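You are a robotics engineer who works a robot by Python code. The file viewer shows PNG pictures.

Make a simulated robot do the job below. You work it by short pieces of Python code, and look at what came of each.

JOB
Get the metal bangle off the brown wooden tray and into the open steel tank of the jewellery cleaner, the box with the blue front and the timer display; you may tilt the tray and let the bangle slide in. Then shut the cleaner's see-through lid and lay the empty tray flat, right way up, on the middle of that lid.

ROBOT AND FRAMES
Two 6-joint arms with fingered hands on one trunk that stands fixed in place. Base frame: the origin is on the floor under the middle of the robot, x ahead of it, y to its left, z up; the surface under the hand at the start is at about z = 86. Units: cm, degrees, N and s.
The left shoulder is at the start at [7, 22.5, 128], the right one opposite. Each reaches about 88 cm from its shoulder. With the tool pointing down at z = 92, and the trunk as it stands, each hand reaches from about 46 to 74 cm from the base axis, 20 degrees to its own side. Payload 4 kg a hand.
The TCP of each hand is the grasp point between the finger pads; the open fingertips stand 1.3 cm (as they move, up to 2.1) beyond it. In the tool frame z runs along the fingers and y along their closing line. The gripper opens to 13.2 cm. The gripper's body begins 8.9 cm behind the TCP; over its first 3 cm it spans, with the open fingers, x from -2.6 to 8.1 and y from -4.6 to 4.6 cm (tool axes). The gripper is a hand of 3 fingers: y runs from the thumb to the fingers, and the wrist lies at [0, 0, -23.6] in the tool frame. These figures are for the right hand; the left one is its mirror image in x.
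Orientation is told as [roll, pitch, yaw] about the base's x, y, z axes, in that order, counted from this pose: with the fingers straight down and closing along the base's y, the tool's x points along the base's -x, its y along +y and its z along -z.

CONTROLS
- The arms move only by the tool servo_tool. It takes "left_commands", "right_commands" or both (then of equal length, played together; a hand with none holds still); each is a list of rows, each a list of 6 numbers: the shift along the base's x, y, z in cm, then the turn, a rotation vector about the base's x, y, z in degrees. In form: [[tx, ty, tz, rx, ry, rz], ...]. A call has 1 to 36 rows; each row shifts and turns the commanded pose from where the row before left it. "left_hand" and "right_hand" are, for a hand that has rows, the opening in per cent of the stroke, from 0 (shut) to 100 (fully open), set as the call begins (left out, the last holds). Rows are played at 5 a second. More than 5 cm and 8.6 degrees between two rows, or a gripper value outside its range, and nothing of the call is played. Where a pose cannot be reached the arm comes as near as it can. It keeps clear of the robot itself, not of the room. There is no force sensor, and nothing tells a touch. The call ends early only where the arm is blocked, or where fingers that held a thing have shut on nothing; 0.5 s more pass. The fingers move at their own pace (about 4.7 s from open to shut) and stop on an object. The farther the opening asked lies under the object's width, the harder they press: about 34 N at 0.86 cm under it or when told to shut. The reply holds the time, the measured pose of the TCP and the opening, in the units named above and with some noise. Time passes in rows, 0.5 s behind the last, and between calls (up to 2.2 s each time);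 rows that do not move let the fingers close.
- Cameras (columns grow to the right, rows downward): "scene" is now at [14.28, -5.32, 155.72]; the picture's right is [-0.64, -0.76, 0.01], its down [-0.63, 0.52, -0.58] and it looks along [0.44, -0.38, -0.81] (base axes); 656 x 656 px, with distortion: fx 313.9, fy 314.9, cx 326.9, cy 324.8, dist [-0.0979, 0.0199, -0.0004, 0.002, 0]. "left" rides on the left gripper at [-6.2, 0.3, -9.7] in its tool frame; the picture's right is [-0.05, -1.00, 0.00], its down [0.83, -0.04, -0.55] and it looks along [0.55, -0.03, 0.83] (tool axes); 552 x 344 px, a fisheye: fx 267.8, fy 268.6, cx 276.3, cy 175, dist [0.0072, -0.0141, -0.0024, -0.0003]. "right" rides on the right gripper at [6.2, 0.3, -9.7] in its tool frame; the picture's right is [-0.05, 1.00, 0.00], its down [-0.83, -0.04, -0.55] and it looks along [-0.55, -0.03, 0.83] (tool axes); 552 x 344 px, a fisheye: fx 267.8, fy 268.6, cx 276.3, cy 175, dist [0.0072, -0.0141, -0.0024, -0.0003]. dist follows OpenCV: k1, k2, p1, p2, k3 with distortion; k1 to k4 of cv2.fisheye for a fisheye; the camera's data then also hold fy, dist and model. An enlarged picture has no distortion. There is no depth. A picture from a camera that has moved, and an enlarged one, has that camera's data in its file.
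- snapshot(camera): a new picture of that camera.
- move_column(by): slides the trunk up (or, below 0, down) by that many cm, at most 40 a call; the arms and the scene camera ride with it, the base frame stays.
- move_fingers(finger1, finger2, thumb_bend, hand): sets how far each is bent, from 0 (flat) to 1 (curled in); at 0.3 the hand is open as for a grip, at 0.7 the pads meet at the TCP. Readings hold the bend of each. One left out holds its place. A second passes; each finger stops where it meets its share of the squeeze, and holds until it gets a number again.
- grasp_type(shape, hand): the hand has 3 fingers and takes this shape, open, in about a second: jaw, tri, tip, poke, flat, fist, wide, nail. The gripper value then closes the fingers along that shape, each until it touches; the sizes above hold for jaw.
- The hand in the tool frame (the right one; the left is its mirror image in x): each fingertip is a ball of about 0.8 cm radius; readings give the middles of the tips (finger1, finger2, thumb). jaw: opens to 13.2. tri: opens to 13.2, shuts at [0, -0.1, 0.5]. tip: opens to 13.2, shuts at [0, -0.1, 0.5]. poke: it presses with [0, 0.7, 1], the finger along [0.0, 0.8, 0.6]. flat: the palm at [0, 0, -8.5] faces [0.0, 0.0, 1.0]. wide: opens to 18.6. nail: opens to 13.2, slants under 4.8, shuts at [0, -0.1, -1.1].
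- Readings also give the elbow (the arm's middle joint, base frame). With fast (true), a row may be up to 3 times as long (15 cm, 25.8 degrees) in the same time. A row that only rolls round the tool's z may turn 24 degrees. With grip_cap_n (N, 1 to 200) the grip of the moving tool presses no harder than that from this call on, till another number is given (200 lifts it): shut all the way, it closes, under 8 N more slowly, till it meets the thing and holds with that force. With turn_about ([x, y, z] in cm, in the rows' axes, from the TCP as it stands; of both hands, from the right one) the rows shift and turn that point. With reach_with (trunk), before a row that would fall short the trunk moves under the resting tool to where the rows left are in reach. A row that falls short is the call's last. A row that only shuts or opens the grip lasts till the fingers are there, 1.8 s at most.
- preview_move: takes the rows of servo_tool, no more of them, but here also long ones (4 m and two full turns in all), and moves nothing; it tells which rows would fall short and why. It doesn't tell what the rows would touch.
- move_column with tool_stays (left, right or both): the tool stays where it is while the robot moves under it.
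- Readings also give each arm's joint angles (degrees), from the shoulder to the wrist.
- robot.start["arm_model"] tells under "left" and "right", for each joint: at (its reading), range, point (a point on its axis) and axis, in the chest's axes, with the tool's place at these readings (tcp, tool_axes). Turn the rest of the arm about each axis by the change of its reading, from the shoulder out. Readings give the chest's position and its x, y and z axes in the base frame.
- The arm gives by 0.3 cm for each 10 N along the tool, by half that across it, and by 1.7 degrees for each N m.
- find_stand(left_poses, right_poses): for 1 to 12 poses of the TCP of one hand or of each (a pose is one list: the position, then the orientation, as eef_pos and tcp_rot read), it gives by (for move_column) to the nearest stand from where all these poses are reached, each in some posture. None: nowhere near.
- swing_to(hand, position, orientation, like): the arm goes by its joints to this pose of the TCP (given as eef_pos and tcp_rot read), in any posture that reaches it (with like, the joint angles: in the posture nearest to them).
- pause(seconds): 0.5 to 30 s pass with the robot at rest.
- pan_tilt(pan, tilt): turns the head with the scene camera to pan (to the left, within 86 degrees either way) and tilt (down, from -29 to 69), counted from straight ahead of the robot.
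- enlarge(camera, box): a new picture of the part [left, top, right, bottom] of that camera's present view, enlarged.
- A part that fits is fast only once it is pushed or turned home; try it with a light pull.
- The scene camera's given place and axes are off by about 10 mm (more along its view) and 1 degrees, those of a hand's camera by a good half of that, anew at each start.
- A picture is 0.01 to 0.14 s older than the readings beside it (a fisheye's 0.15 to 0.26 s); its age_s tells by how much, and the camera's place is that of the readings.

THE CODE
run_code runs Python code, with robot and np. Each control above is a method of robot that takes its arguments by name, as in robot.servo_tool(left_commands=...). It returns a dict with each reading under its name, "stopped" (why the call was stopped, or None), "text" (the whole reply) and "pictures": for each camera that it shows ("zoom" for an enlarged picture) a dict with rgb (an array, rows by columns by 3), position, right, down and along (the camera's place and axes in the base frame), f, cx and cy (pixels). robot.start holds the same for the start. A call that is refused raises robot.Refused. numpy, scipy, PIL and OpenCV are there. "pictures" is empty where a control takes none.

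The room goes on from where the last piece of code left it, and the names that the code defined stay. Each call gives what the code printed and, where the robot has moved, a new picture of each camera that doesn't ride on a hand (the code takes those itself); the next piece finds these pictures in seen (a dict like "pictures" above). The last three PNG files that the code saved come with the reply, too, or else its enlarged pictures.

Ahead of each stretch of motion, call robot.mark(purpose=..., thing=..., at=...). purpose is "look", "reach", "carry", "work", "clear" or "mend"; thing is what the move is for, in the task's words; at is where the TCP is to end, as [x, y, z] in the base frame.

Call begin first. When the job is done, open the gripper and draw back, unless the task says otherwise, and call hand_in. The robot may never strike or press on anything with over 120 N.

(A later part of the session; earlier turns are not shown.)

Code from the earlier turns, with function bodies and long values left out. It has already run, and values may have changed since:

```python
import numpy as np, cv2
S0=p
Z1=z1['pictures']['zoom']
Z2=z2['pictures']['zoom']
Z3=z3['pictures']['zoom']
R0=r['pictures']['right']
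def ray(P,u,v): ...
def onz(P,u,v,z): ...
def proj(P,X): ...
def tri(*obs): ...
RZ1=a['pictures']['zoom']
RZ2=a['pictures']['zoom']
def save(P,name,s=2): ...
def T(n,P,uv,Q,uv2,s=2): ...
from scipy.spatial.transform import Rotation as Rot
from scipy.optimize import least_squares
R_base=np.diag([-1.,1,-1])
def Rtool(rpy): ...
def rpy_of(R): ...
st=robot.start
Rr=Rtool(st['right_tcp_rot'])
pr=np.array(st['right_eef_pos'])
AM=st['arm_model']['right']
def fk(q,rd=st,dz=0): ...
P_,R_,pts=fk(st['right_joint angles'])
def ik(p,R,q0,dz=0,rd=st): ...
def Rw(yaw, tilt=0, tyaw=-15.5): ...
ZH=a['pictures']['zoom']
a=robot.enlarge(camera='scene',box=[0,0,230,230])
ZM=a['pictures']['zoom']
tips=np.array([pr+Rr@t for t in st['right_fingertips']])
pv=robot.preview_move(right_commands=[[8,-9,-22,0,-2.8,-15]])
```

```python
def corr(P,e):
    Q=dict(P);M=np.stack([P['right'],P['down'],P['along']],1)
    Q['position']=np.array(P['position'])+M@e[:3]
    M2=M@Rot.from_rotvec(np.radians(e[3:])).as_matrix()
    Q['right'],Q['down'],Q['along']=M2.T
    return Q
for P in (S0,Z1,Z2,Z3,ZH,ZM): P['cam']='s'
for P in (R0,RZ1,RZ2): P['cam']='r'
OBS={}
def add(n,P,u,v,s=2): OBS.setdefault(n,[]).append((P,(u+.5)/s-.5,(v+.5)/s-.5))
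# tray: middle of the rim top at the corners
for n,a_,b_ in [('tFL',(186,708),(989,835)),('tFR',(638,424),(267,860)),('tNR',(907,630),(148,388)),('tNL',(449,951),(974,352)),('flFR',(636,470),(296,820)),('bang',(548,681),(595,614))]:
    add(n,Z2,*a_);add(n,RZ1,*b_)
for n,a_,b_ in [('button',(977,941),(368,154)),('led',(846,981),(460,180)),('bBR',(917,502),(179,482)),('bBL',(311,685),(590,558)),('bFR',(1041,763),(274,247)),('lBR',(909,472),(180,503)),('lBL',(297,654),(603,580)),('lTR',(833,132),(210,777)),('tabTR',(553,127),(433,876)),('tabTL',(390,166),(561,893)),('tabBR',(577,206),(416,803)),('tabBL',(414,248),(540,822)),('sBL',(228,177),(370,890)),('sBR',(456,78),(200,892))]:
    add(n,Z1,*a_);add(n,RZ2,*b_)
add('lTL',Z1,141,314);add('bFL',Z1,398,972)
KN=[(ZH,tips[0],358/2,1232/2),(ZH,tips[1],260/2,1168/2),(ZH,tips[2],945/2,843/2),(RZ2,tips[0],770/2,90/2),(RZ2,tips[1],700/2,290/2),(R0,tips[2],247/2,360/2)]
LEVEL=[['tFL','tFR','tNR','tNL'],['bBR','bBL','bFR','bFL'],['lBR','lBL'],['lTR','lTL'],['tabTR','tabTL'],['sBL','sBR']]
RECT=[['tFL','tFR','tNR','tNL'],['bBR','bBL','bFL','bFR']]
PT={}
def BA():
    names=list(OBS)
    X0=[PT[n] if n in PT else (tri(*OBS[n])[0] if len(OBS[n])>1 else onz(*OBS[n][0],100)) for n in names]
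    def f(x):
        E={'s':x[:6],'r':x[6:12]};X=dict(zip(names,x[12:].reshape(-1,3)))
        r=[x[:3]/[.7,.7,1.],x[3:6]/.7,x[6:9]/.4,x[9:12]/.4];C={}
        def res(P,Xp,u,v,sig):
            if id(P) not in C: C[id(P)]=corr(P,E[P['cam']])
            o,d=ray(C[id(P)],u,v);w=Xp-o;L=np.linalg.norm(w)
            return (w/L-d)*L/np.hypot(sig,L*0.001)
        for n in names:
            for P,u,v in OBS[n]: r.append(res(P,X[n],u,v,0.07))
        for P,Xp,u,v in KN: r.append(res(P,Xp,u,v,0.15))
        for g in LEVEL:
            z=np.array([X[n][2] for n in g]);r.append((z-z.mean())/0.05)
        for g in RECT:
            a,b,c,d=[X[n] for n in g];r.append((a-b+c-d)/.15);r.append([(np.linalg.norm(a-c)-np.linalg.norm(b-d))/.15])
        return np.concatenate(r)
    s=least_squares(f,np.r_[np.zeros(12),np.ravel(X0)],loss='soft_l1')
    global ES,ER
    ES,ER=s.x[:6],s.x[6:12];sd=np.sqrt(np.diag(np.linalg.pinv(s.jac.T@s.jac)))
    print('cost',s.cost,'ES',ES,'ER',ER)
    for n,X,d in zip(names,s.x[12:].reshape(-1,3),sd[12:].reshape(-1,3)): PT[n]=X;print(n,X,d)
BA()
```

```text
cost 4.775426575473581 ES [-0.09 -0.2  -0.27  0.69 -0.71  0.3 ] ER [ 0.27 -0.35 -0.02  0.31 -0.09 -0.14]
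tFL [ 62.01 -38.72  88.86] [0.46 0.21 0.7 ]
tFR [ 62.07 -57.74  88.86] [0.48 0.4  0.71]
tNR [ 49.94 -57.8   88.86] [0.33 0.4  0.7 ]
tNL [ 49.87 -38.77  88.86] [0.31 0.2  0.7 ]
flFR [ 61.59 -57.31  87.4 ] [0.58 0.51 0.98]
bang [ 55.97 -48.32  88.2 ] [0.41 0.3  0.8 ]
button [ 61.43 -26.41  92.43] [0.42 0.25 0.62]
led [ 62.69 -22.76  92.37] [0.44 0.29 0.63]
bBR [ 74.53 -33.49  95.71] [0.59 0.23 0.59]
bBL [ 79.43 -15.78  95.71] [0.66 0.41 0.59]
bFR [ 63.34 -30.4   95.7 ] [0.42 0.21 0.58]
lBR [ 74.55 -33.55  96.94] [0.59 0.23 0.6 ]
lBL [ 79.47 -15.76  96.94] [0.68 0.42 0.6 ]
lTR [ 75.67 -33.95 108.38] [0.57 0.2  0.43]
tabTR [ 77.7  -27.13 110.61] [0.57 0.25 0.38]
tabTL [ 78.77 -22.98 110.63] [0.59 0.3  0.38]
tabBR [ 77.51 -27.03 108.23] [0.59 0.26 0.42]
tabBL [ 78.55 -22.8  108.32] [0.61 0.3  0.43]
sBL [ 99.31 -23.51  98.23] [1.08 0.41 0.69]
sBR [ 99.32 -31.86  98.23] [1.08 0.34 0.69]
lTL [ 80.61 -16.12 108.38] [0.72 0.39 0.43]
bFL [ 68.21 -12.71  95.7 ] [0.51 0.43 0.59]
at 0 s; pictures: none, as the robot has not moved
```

```python
from scipy.interpolate import PchipInterpolator
from scipy.spatial.transform import Slerp
CMD=[pr.copy(),Rr.copy()]
def plan(wps,step=3.0,astep=6.0,start=None,ease=True,nmin=2):
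    p0,R0_=start or CMD
    Ps=np.array([p0]+[w[0] for w in wps],float);Rs=Rot.from_matrix([R0_]+[w[1] for w in wps])
    d=np.maximum(np.linalg.norm(np.diff(Ps,axis=0),axis=1)/step,np.degrees((Rs[1:]*Rs[:-1].inv()).magnitude())/astep)+1e-6
    s=np.r_[0,np.cumsum(d)];n=max(nmin,int(np.ceil(s[-1]))+(2 if ease else 0))
    w=np.ones(n)
    if ease and n>=4: w[0]=w[-1]=.35;w[1]=w[-2]=.7
    t=np.clip(np.r_[0,np.cumsum(w)]/w.sum()*s[-1],0,s[-1])
    P=PchipInterpolator(s,Ps)(t);R=Slerp(s,Rs)(t)
    rows=np.c_[np.diff(P,axis=0),np.degrees((R[1:]*R[:-1].inv()).as_rotvec())]
    return rows,P,R
def show(r):
    for k in ('stopped','time','right_eef_pos','right_tcp_rot','right_finger_gap','right_fingertips','right_joint angles','chest position'): print(k,r.get(k))
def go(wps,hand=None,cap=None,**kw):
    global LAST
    rows,P,R=plan(wps,**kw)
    pv=robot.preview_move(right_commands=rows.tolist())
    assert 'every row is in reach' in pv['text'],pv['text']
    a={}
    if hand is not None:a['right_hand']=hand
    if cap is not None:a['grip_cap_n']=cap
    LAST=robot.servo_tool(right_commands=rows.tolist(),**a)
    CMD[0]=P[-1];CMD[1]=R[-1].as_matrix();print(len(rows),'rows; cmd',CMD[0],rpy_of(CMD[1]));show(LAST);return LAST
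def snap(cam='right',name=None,s=2):
    P=robot.snapshot(camera=cam)['pictures'][cam];P['cam']=cam[0]
    if name: save(P,name,s)
    return P
def zoom(cam,box,name=None,s=2):
    P=robot.enlarge(camera=cam,box=[int(b) for b in box])['pictures']['zoom'];P['cam']=cam[0]
    if name: save(P,name,s)
    return P
robot.mark(purpose='reach',thing='metal bangle',at=[56,-48.3,99])
go([([56,-48.3,99],Rw(-15.5))],hand=70)
R1=snap('right','a.png')
```

```text
12 rows; cmd [ 56.  -48.3  99. ] [  0.    0.  -15.5]
stopped None
time 3.6
right_eef_pos [55.78, -48.28, 98.86]
right_tcp_rot [0.0, 0.1, -15.3]
right_finger_gap 9.03
right_fingertips [[1.2, 5.39, 0.5], [-1.27, 5.39, 0.46], [-0.02, -5.48, 0.4]]
right_joint angles [130.7, 38.6, 0.0, 78.7, -31.9, -49.0, -84.0]
chest position [2.41, 0.03, 128.0]
at 4 s; pictures: scene, a.png
```

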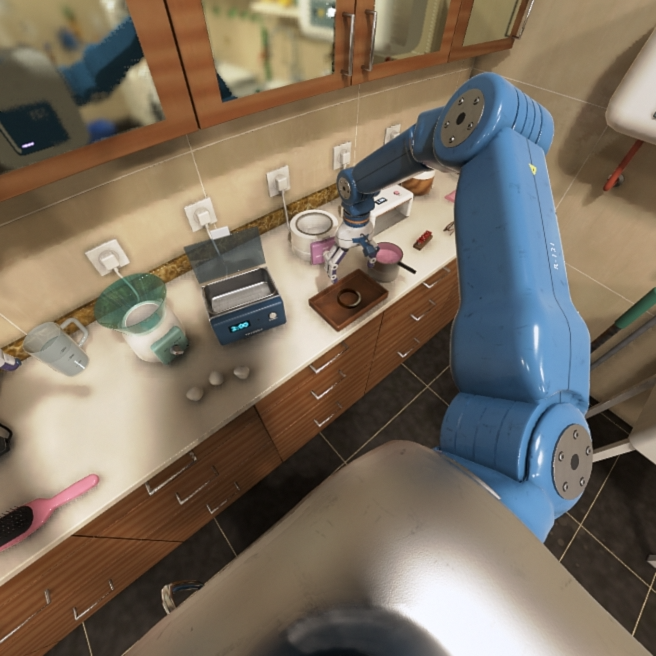

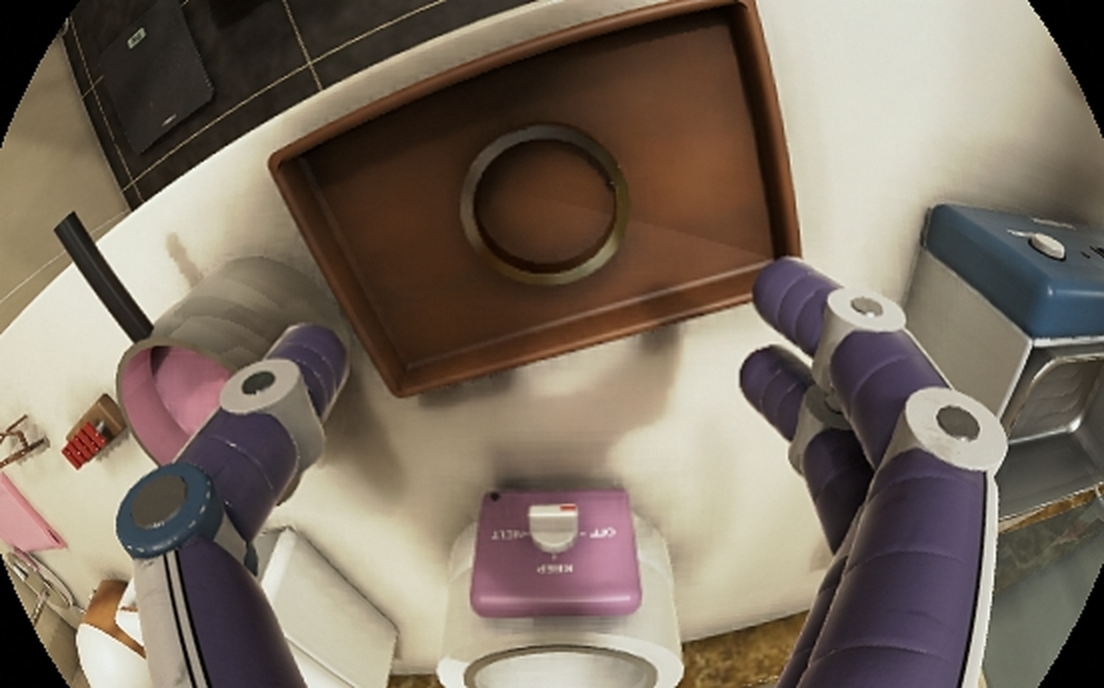

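```python
RZ3=zoom('right',[125,0,415,210],'a.png')
RZ4=zoom('right',[440,85,552,235],'b.png')
ZC=zoom('scene',[430,0,560,130],'c.png',1)
ZH2=zoom('scene',[300,215,410,325])
RD1=LAST
```

```text
at 4 s; pictures: a.png, b.png, c.png
```

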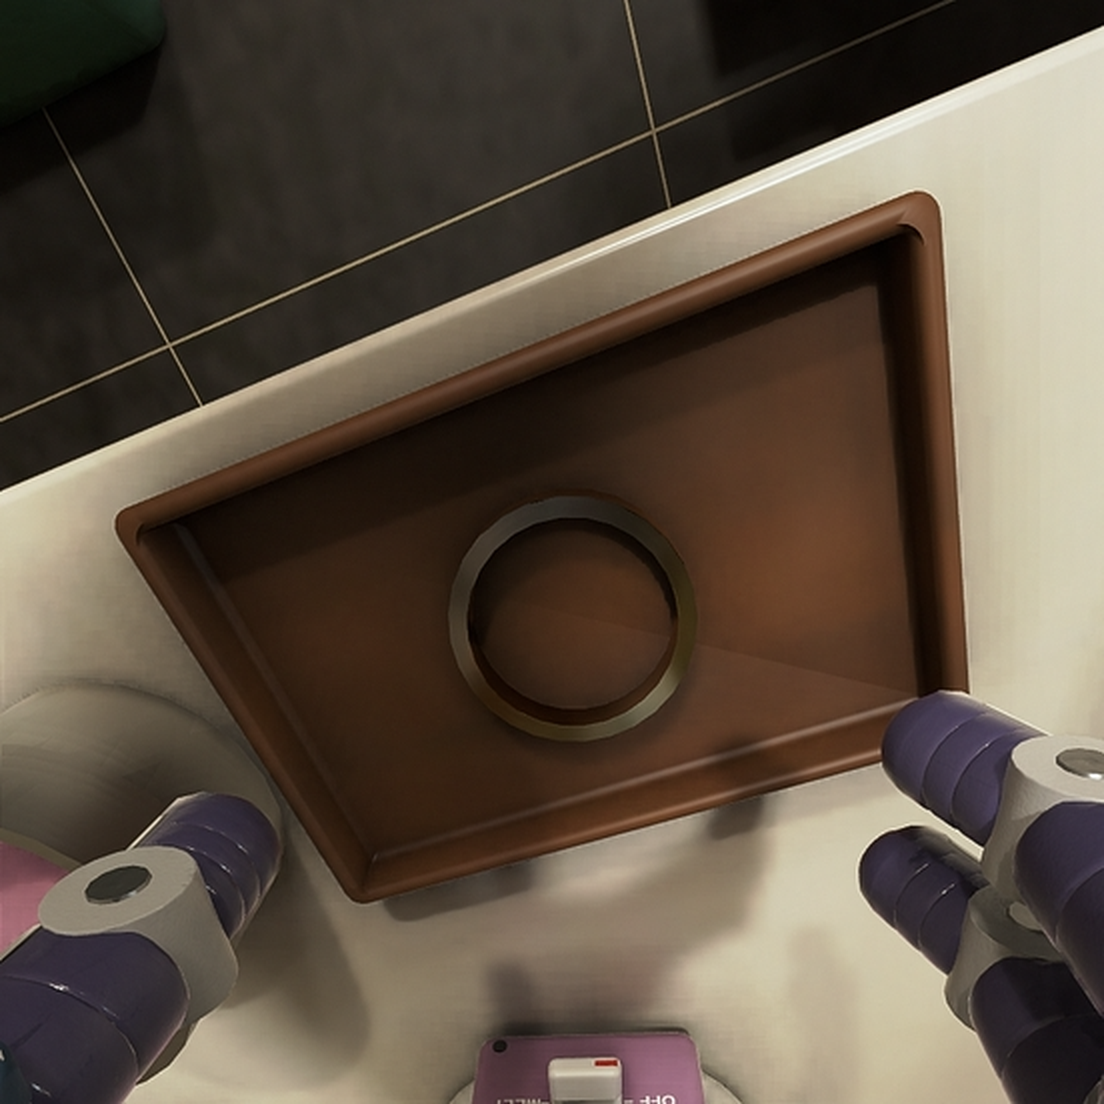

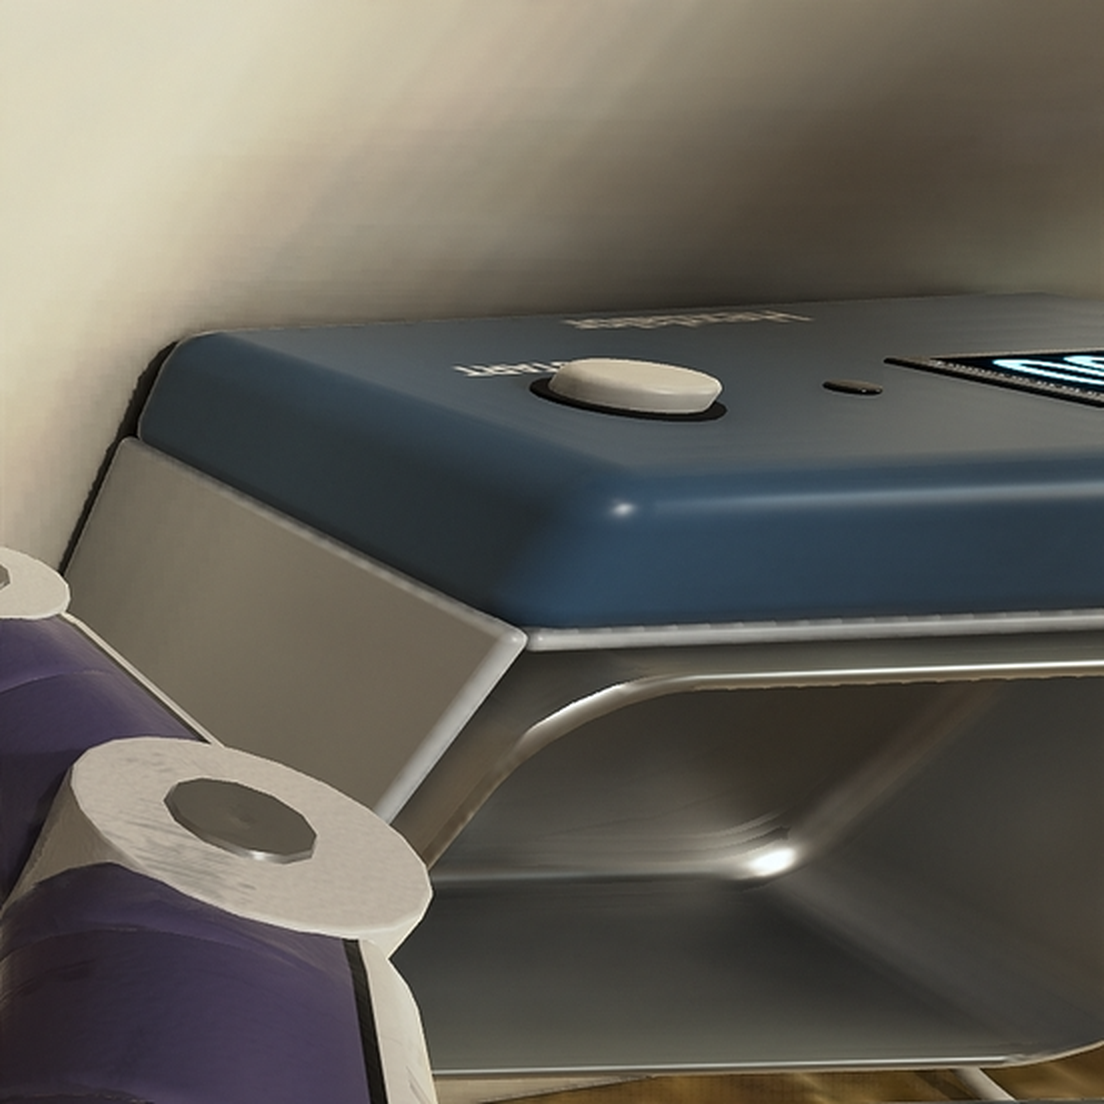

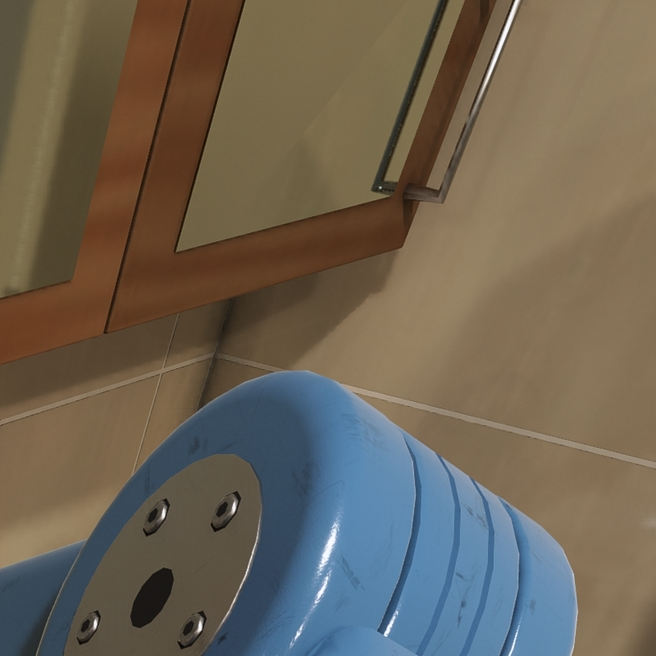

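```python
for n,uv in [('tFR',(364,893)),('tNR',(130,525)),('tNL',(921,221)),('flFR',(377,852)),('bang',(572,618))]: add(n,RZ3,*uv)
for n,uv in [('button',(641,377)),('led',(853,386)),('bFR',(526,641))]: add(n,RZ4,*uv)
def tipsw(r): return np.array([np.array(r['right_eef_pos'])+Rtool(r['right_tcp_rot'])@t for t in r['right_fingertips']])
tp=tipsw(RD1);print(proj(corr(RZ3,ER),tp)*2)
KN+=[(RZ3,tp[0],940/2,742/2),(RZ3,tp[1],908/2,871/2),(RZ3,tp[2],226/2,842/2)]
BA()
c=corr(ZC,ES)
o,d=ray(c,216,354);X=o+d*(PT['sBL'][0]+.8-o[0])/d[0];print('corner',X)
o,d=ray(c,403,246);print('cab end',o+d*(X[1]-o[1])/d[1])
s0=corr(S0,ES);print('counter end',onz(s0,545,190,86.3),onz(s0,450,147,86.3))
# bangle
c3=corr(RZ3,ER);zb=PT['bang'][2]
pts=np.array([onz(c3,u/2,v/2,zb) for u,v in [(447,620),(697,617),(572,495),(572,742)]]);print(pts,pts.mean(0),np.linalg.norm(pts[0]-pts[1]),np.linalg.norm(pts[2]-pts[3]))
c2=corr(Z2,ES)
top=onz(c2,548/2,763/2,zb);print(top)
for h in (1,1.2,1.4): print(h,proj(c2,top-[0,0,h])*2)
cn=PT['tNL']+[-.25,.25,0]
for h in (2,2.3,2.6): print(h,proj(c2,cn-[0,0,h])*2)
save(ZH2,'a.png');print(proj(corr(ZH2,ES),tp)*2)
```

```text
[[941.42 736.45]
 [910.99 873.52]
 [233.97 839.88]]
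cost 10.480813857685956 ES [-0.35 -0.29 -0.44  0.53 -0.46  0.37] ER [ 0.4  -0.34 -0.01  0.46 -0.47 -0.09]
tFL [ 62.13 -38.92  88.37] [0.18 0.11 0.2 ]
tFR [ 62.14 -58.13  88.37] [0.15 0.13 0.2 ]
tNR [ 49.88 -58.19  88.39] [0.11 0.14 0.2 ]
tNL [ 49.92 -38.94  88.38] [0.14 0.1  0.19]
flFR [ 61.67 -57.76  86.82] [0.32 0.31 0.57]
bang [ 55.83 -48.53  87.93] [0.19 0.12 0.39]
button [ 61.45 -26.5   92.11] [0.18 0.13 0.17]
led [ 62.81 -22.85  91.99] [0.19 0.13 0.17]
bBR [ 74.65 -33.66  95.37] [0.22 0.14 0.17]
bBL [ 79.6  -15.89  95.36] [0.28 0.18 0.18]
bFR [ 63.47 -30.53  95.37] [0.16 0.11 0.16]
lBR [ 74.7  -33.73  96.57] [0.27 0.14 0.25]
lBL [ 79.65 -15.87  96.58] [0.34 0.19 0.25]
lTR [ 75.74 -34.07 108.19] [0.31 0.15 0.23]
tabTR [ 77.82 -27.24 110.39] [0.28 0.16 0.19]
tabTL [ 78.89 -23.09 110.4 ] [0.3  0.18 0.19]
tabBR [ 77.62 -27.14 107.99] [0.31 0.16 0.22]
tabBL [ 78.69 -22.9  108.07] [0.31 0.17 0.22]
sBL [ 99.58 -23.73  97.83] [0.52 0.25 0.31]
sBR [ 99.59 -32.11  97.82] [0.51 0.24 0.31]
lTL [ 80.7  -16.2  108.19] [0.44 0.22 0.24]
bFL [ 68.4  -12.78  95.36] [0.26 0.17 0.18]
corner [ 100.38 -160.91  119.77]
cab end [  85.9  -160.91  129.57]
counter end [  47.67 -158.28   86.3 ] [  98.26 -157.19   86.3 ]
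[[ 54.7  -51.79  87.93]
 [ 56.77 -45.29  87.93]
 [ 52.79 -47.52  87.93]
 [ 59.27 -49.75  87.93]] [ 55.88 -48.59  87.93] 6.823641039267263 6.8532468655541585
[ 53.48 -46.21  87.93]
1 [[546.03 783.72]]
1.2 [[545.66 787.81]]
1.4 [[545.28 791.88]]
2 [[ 443.78 1000.71]]
2.3 [[ 443.48 1006.52]]
2.6 [[ 443.18 1012.3 ]]
[[409.82 790.86]
 [361.23 715.75]
 [821.24 605.79]]
at 4 s; pictures: a.png
```

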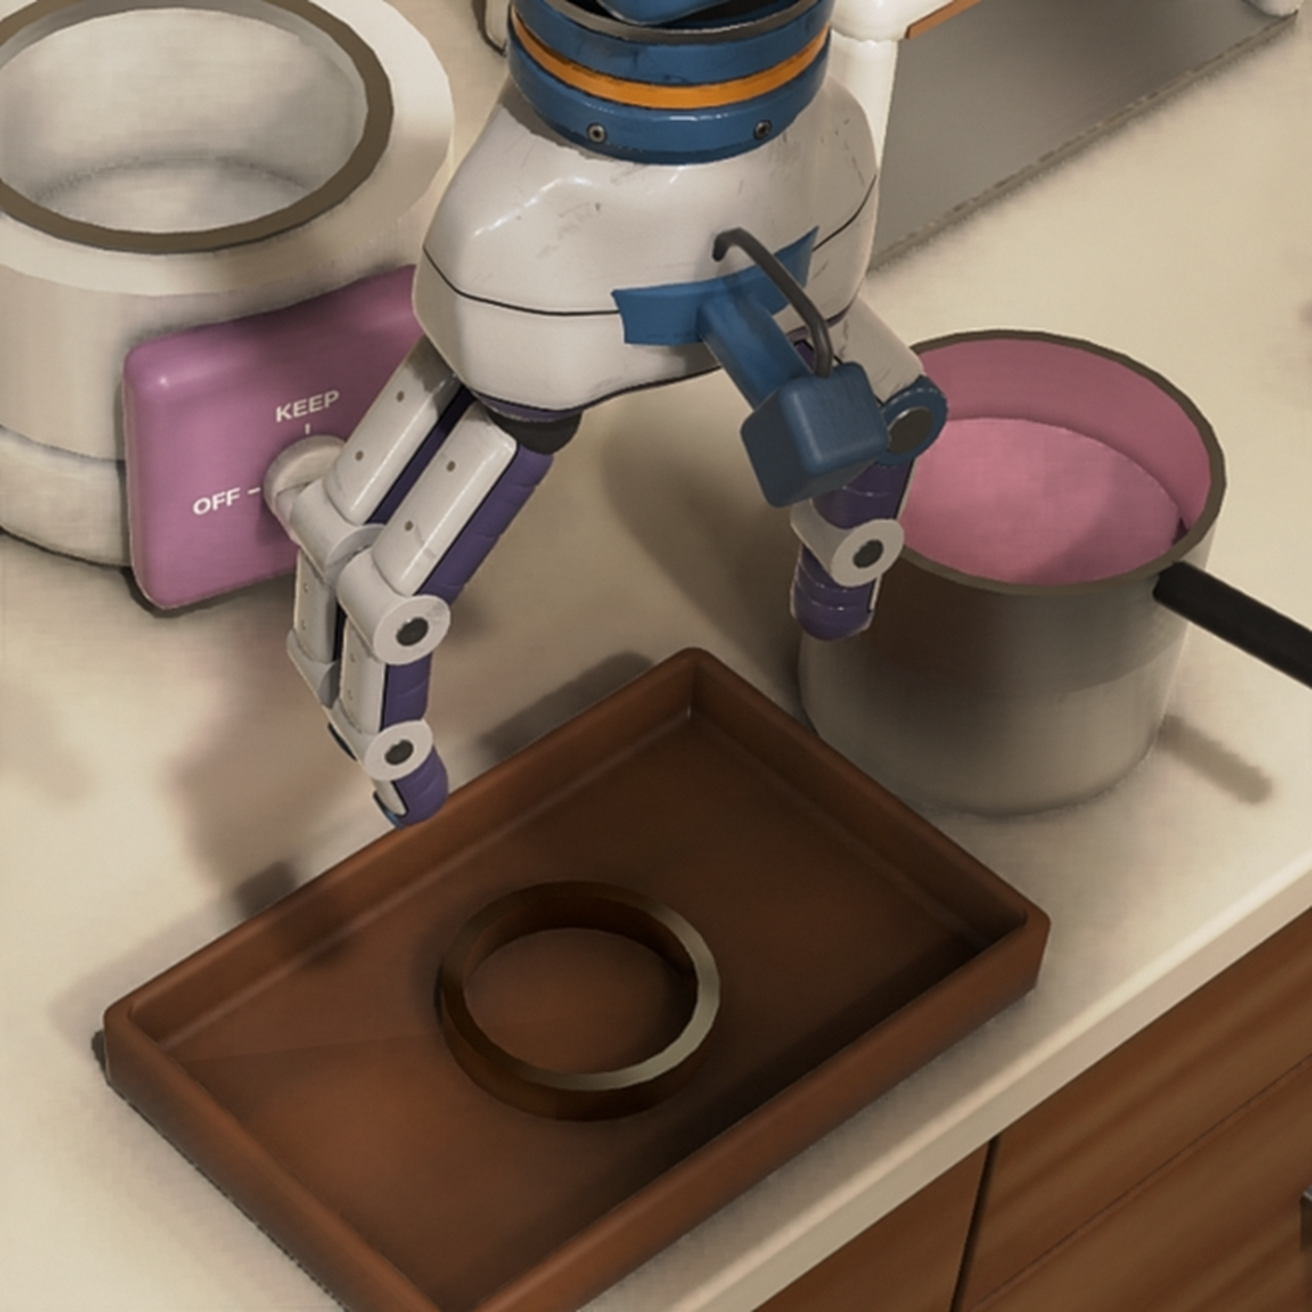

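```python
KN+=[(ZH2,tp[0],414/2,795/2),(ZH2,tp[2],829/2,604/2)]
robot.mark(purpose='reach',thing='metal bangle',at=[55.9,-48.6,88.0])
go([([56.0,-48.6,88.1],Rw(-15.5))],step=2.2)
R2=snap('right','a.png');Z=zoom('scene',[300,235,410,345],'b.png',1.5)
```

```text
7 rows; cmd [ 56.  -48.6  88.1] [  0.    0.  -15.5]
stopped None
time 5.4
right_eef_pos [55.84, -48.69, 88.16]
right_tcp_rot [0.1, 0.2, -15.3]
right_finger_gap 9.03
right_fingertips [[1.2, 5.39, 0.5], [-1.27, 5.39, 0.46], [-0.02, -5.48, 0.4]]
right_joint angles [112.6, 35.1, 0.0, 70.5, -19.5, -39.2, -92.4]
chest position [2.45, 0.03, 128.0]
at 5 s; pictures: scene, a.png, b.png
```

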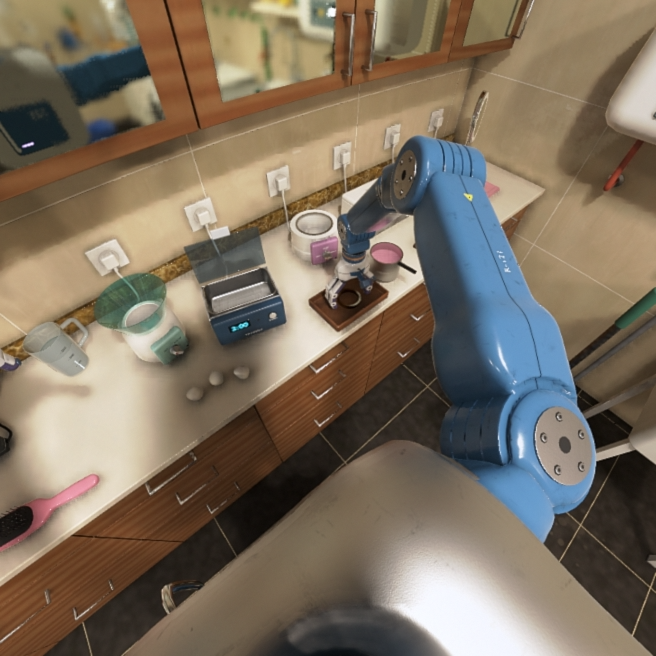

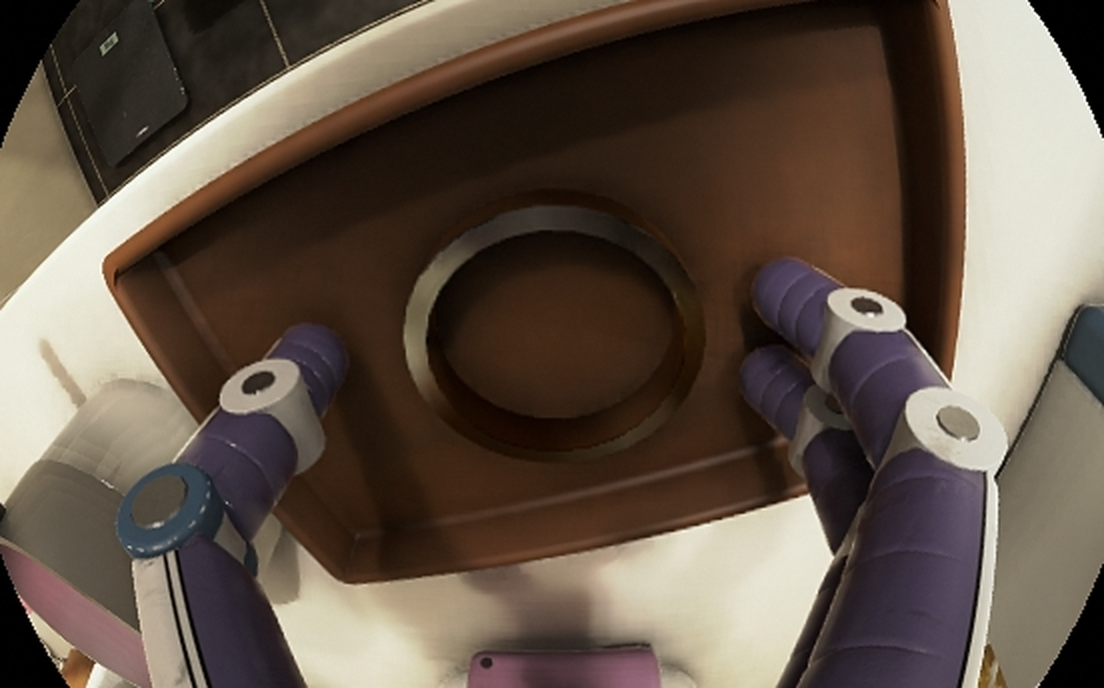

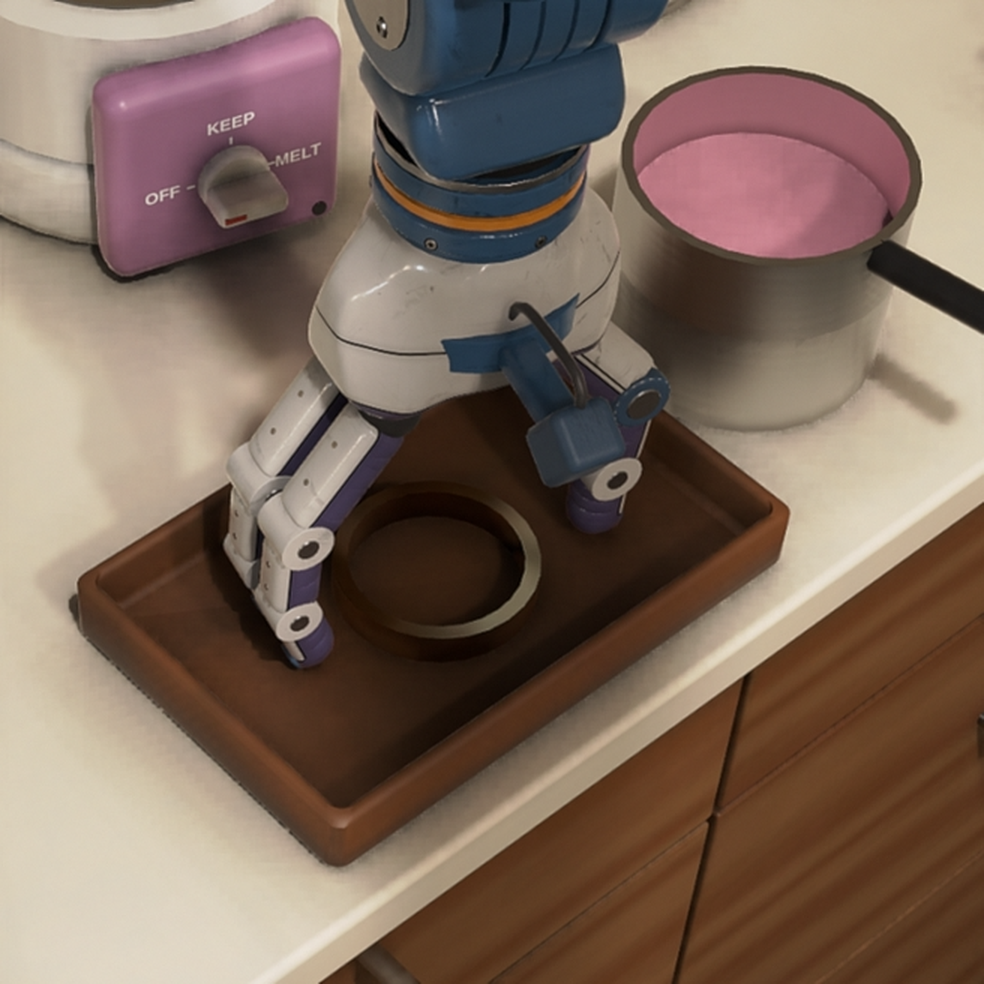

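```python
add('tNR',R2,112,272);add('tFR',R2,349,577)
import io,contextlib
with contextlib.redirect_stdout(io.StringIO()): BA()
print(ES,ER,PT['tFR'],PT['tNR'],PT['bang'])
obs=[(R2,u,v) for u,v in [(404,335),(705,330),(555,204),(555,463)]]+[(RZ3,u,v) for u,v in [(447,620),(697,617),(572,495),(572,742)]]+[(ZH2,u,v) for u,v in [(440,985),(720,987),(580,881),(585,1090)]]
def f(x): return [np.linalg.norm(onz(corr(P,ER if P['cam']=='r' else ES),u/2-.25,v/2-.25,x[2])[:2]-x[:2])-x[3] for P,u,v in obs]
s=least_squares(f,[56,-48.5,88,3.4]);print(s.x,s.fun);print(tipsw(LAST))
```

```text
[-0.3  -0.27 -0.51  0.54 -0.56  0.46] [ 0.41 -0.35  0.01  0.37 -0.44  0.01] [ 62.24 -58.12  88.29] [ 49.95 -58.17  88.3 ] [ 55.91 -48.51  87.84]
[ 56.14 -48.59  87.69   3.45] [-0.05  0.04  0.04  0.    0.08 -0.05  0.01  0.02  0.02 -0.03 -0.04 -0.05]
[[ 56.1  -43.17  87.67]
 [ 58.49 -43.82  87.7 ]
 [ 54.41 -53.98  87.75]]
at 5 s; pictures: none, as the robot has not moved
```

```python
def rows_go(rows,hand=None,cap=None):
    global LAST
    a={}
    if hand is not None:a['right_hand']=hand
    if cap is not None:a['grip_cap_n']=cap
    LAST=robot.servo_tool(right_commands=[list(map(float,r)) for r in rows],**a)
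    for r in rows:
        CMD[0]=CMD[0]+np.array(r[:3]);CMD[1]=Rot.from_rotvec(np.radians(r[3:])).as_matrix()@CMD[1]
    print('cmd',CMD[0],rpy_of(CMD[1]));show(LAST)
robot.mark(purpose='reach',thing='metal bangle',at=[56.05,-48.6,87.75])
rows_go([[0.2,0.08,-0.4,0,0,0]]+[[0]*6]*6,hand=0,cap=12)
R3=snap('right','a.png');Z=zoom('scene',[300,235,410,345],'b.png',1.5)
```

```text
cmd [ 56.2  -48.52  87.7 ] [  0.    0.  -15.5]
stopped None
time 7.3
right_eef_pos [56.0, -48.42, 87.96]
right_tcp_rot [0.6, 0.0, -15.4]
right_finger_gap 7.19
right_fingertips [[1.19, 3.81, 0.49], [-1.13, 4.07, 0.54], [0.07, -5.45, 0.39]]
right_joint angles [112.0, 34.7, 0.0, 70.0, -18.0, -39.1, -93.2]
chest position [2.47, 0.03, 127.9]
at 8 s; pictures: scene, a.png, b.png
```

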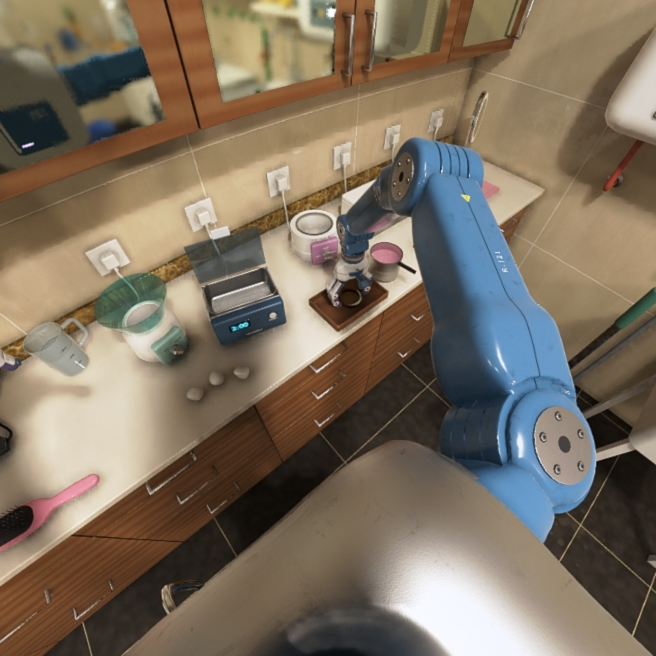

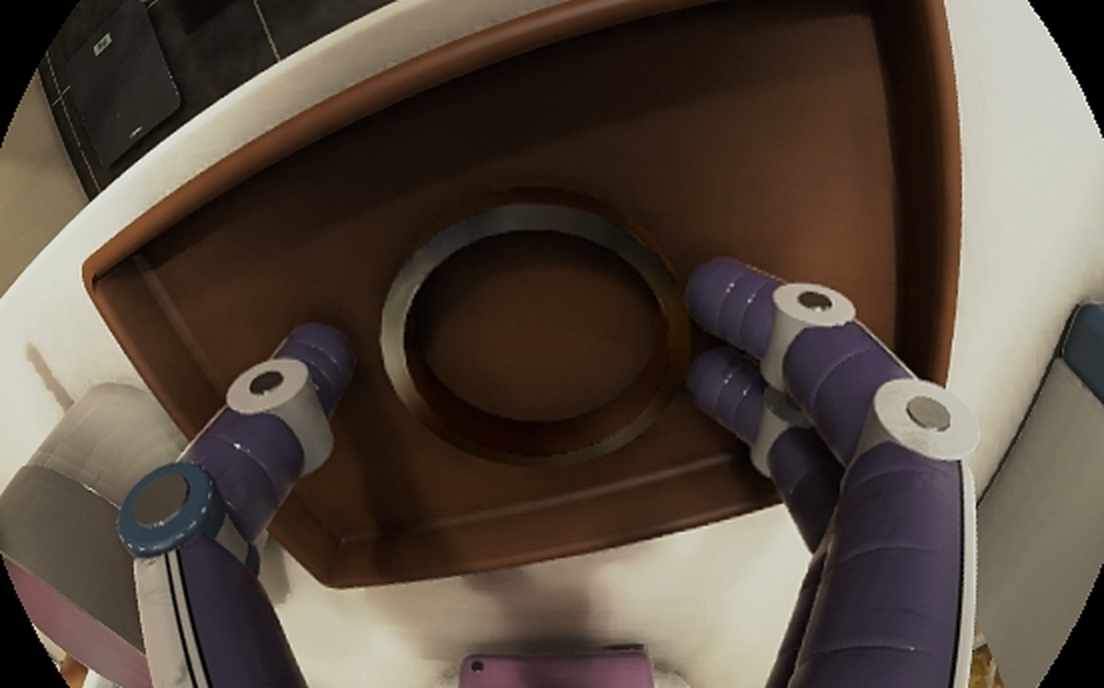

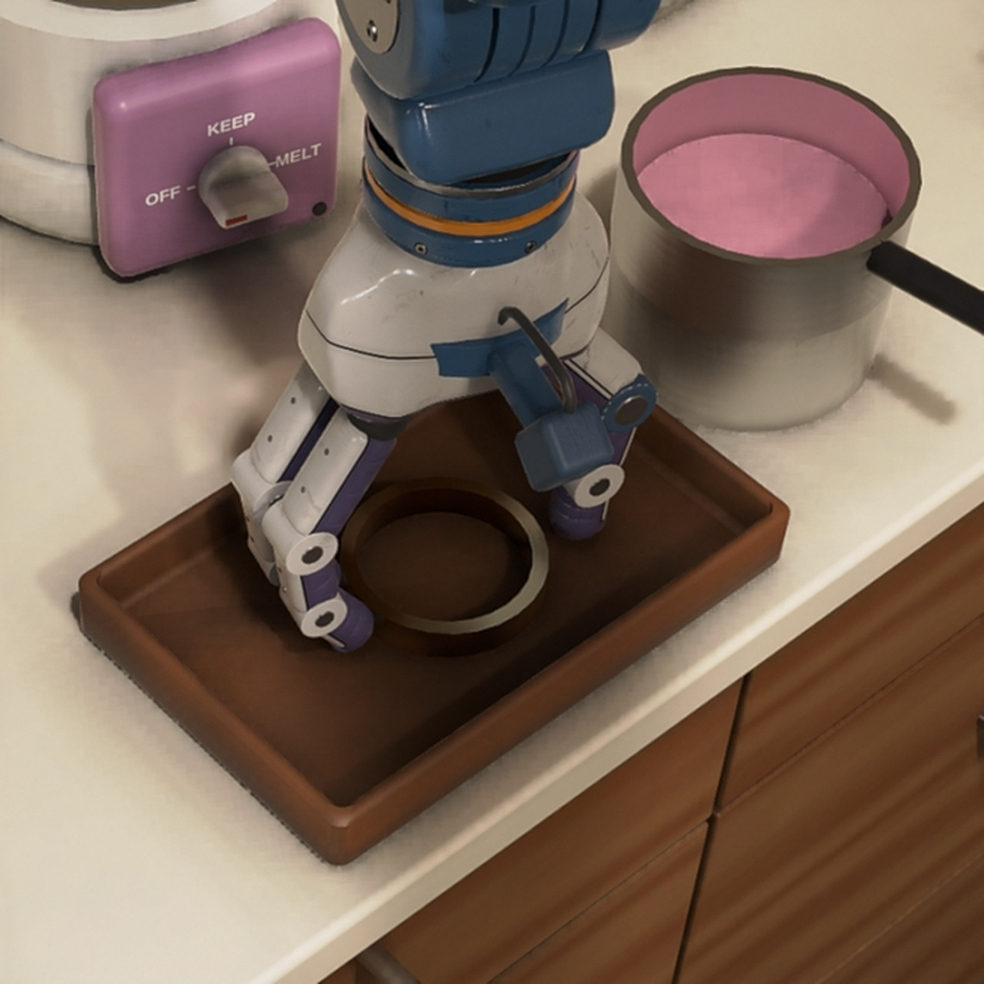

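```python
robot.mark(purpose='reach',thing='metal bangle',at=[56.05,-48.6,88.0])
rows_go([[0,0,0.25,0,0,0]]+[[0]*6]*3,hand=0,cap=12)
R3=snap('right','a.png');Z=zoom('scene',[300,235,410,345],'b.png',1.5)
```

```text
cmd [ 56.2  -48.52  87.95] [  0.    0.  -15.5]
stopped None
time 9.2
right_eef_pos [55.88, -48.48, 87.96]
right_tcp_rot [0.1, 0.3, -15.3]
right_finger_gap 6.05
right_fingertips [[1.22, 3.31, 0.5], [-1.15, 3.17, 0.51], [0.03, -4.49, 0.41]]
right_joint angles [112.2, 34.8, 0.0, 70.2, -18.8, -39.1, -92.7]
chest position [2.49, 0.04, 127.89]
at 9 s; pictures: scene, a.png, b.png
```

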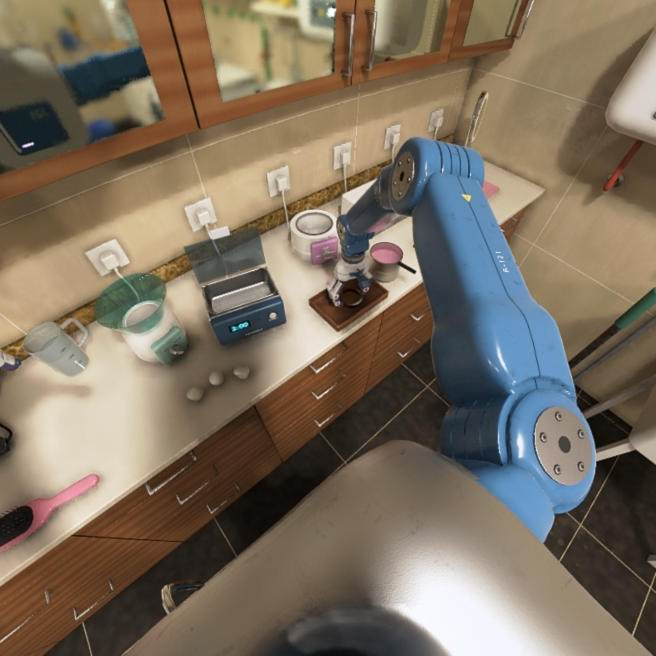

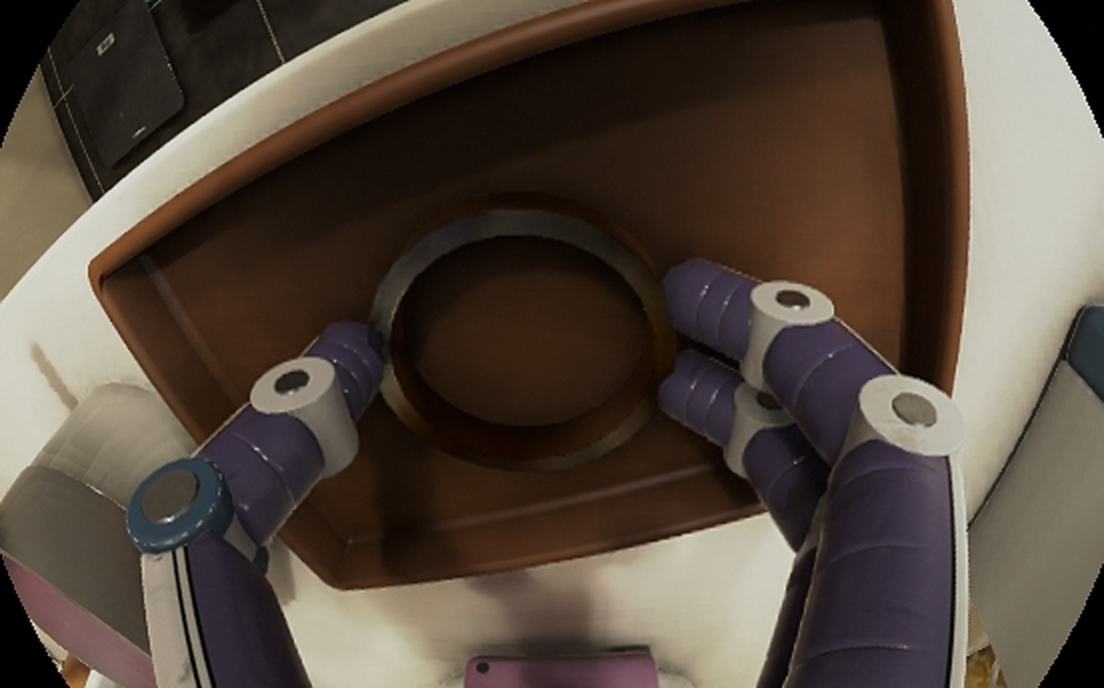

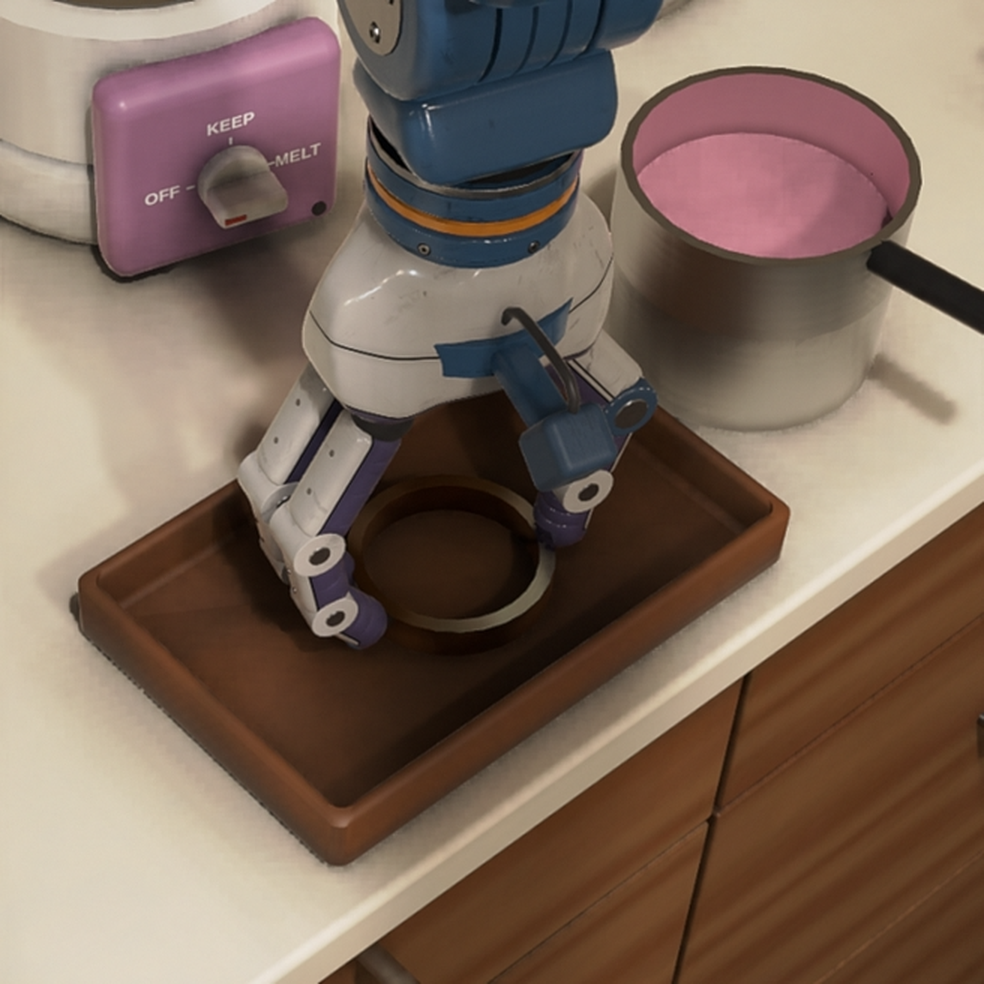

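```python
yawc=np.degrees(np.arctan2(*(PT['lBL']-PT['lBR'])[[0,1]]))*-1;print(yawc)
U=np.array([np.cos(np.radians(yawc)),np.sin(np.radians(yawc)),0]);V=np.array([-U[1],U[0],0]);ZZ=np.array([0,0,1.])
H0=(PT['bBR']+PT['bBL'])/2;H0[2]=0
def uvz(X): X=np.array(X)-H0;return np.array([X@U,X@V,X[...,2]]).T
def W(u,v,z): return H0+u*U+v*V+z*ZZ
c1=corr(Z1,ES)
rim=np.array([uvz(onz(c1,u/2,v/2,95.6)) for u,v in [(625,581),(710,838),(355,805),(968,615)]]);print(rim)
uc=rim[:2,0].mean();print(uc,W(uc,0,0))
for n in ('bFR','lBR','lTR','tabTR','tabTL','tabBR','button'): print(n,uvz(PT[n]))
for P,uv in [(c1,(660/2,716/2)),(corr(RZ2,ER),(400/2,436/2))]:
    o,d=ray(P,*uv);print([uvz(o+d*((uu-(o-H0)@U)/(d@U))) for uu in (-.8,-1.2,-1.6)])
tgt=W(uc,0.4,100.5)
robot.mark(purpose='carry',thing='metal bangle',at=tgt.tolist())
go([(CMD[0]+[0,0,4],Rw(-15.5)),([59,-44,98.5],Rw(-15.5)),([65,-34,101],Rw(-15.5)),(tgt,Rw(-15.5))],step=2.2)
R4=snap('right','a.png');Z4=zoom('scene',[170,215,310,355],'b.png',1.5);RD4=LAST
```

```text
-15.639316869738838
[[  0.08  -0.2   95.6 ]
 [-10.83   0.21  95.6 ]
 [ -5.47   9.02  95.6 ]
 [ -5.57  -9.16  95.6 ]]
-5.372979170205468 [ 72.09 -23.29   0.  ]
bFR [-11.65  -9.23  95.36]
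lBR [ 0.06 -9.29 96.57]
lTR [  1.15  -9.37 108.19]
tabTR [  1.31  -2.22 110.41]
tabTL [  1.23   2.08 110.42]
tabBR [  1.1   -2.17 108.01]
button [-14.68  -5.88  92.1 ]
[array([-0.8 ,  0.13, 90.62]), array([-1.2 ,  0.14, 91.03]), array([-1.6 ,  0.16, 91.43])]
[array([-0.8 ,  1.67, 90.38]), array([-1.2 ,  1.34, 90.93]), array([-1.6 ,  1.01, 91.49])]
Traceback (most recent call last):
  File "code15", line 14, in <module>
    go([(CMD[0]+[0,0,4],Rw(-15.5)),([59,-44,98.5],Rw(-15.5)),([65,-34,101],Rw(-15.5)),(tgt,Rw(-15.5))],step=2.2)
    ~~^^^^^^^^^^^^^^^^^^^^^^^^^^^^^^^^^^^^^^^^^^^^^^^^^^^^^^^^^^^^^^^^^^^^^^^^^^^^^^^^^^^^^^^^^^^^^^^^^^^^^^^^^^
  File "code8", line 21, in go
    assert 'every row is in reach' in pv['text'],pv['text']
           ^^^^^^^^^^^^^^^^^^^^^^^^^^^^^^^^^^^^^
AssertionError: right hand would fall short: row 20 (row 20: the arm is stretched; short by 0.6 cm and 0.0 degrees; no clear posture reaches the last pose from here; it does with the tool turned by [7.0, -13.0, 0.0] degrees about the base axes; with reach_with the robot looks for a place from which the rows are in reach)
right fingertips at the last pose, as now bent (base frame): [[71.7, -19.4, 99.9], [74.0, -20.1, 99.9], [70.8, -27.2, 100.0]]
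at 9 s; pictures: scene
```

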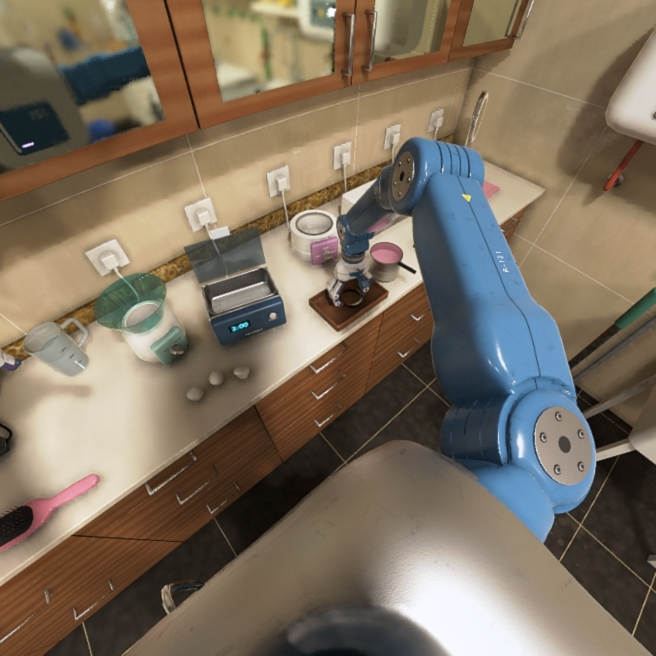

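```python
def pv(wps,**kw):
    rows,P,R=plan(wps,**kw);return robot.preview_move(right_commands=rows.tolist())['text'].split('\n')[0][:200],len(rows)
for t in (3,4,5,6,8):
    print(t,pv([(CMD[0]+[0,0,4],Rw(-15.5)),([59,-44,98.5],Rw(-15.5)),(W(-5.7,.4,100.5),Rw(-15.5,t)),(W(-5.7,.4,91),Rw(-15.5,t))]))
for t in (0,1,2,3,4):
    print(t,pv([(CMD[0]+[0,0,8],Rw(-60)),([59,-44,98.5],Rw(-90)),(W(-5.8,0,101),Rw(-105.5,t)),(W(-5.8,0,97.5),Rw(-105.5,t))]))
```

```text
3 ('right hand would fall short: row 17 (row 17: the arm is stretched; short by 0.7 cm and 0.0 degrees; the last pose is in reach with the trunk moved by -5.0 cm; with reach_with the robot looks for a pla', 18)
4 ('every row is in reach', 18)
5 ('every row is in reach', 18)
6 ('every row is in reach', 18)
8 ('every row is in reach', 18)
0 ('right hand would fall short: row 23 (row 23: the arm is stretched; short by 2.1 cm and 0.0 degrees; the last pose is in reach with the trunk moved by -5.0 cm; with reach_with the robot looks for a pla', 24)
1 ('every row is in reach', 24)
2 ('every row is in reach', 24)
3 ('every row is in reach', 24)
4 ('every row is in reach', 24)
at 9 s; pictures: scene
```

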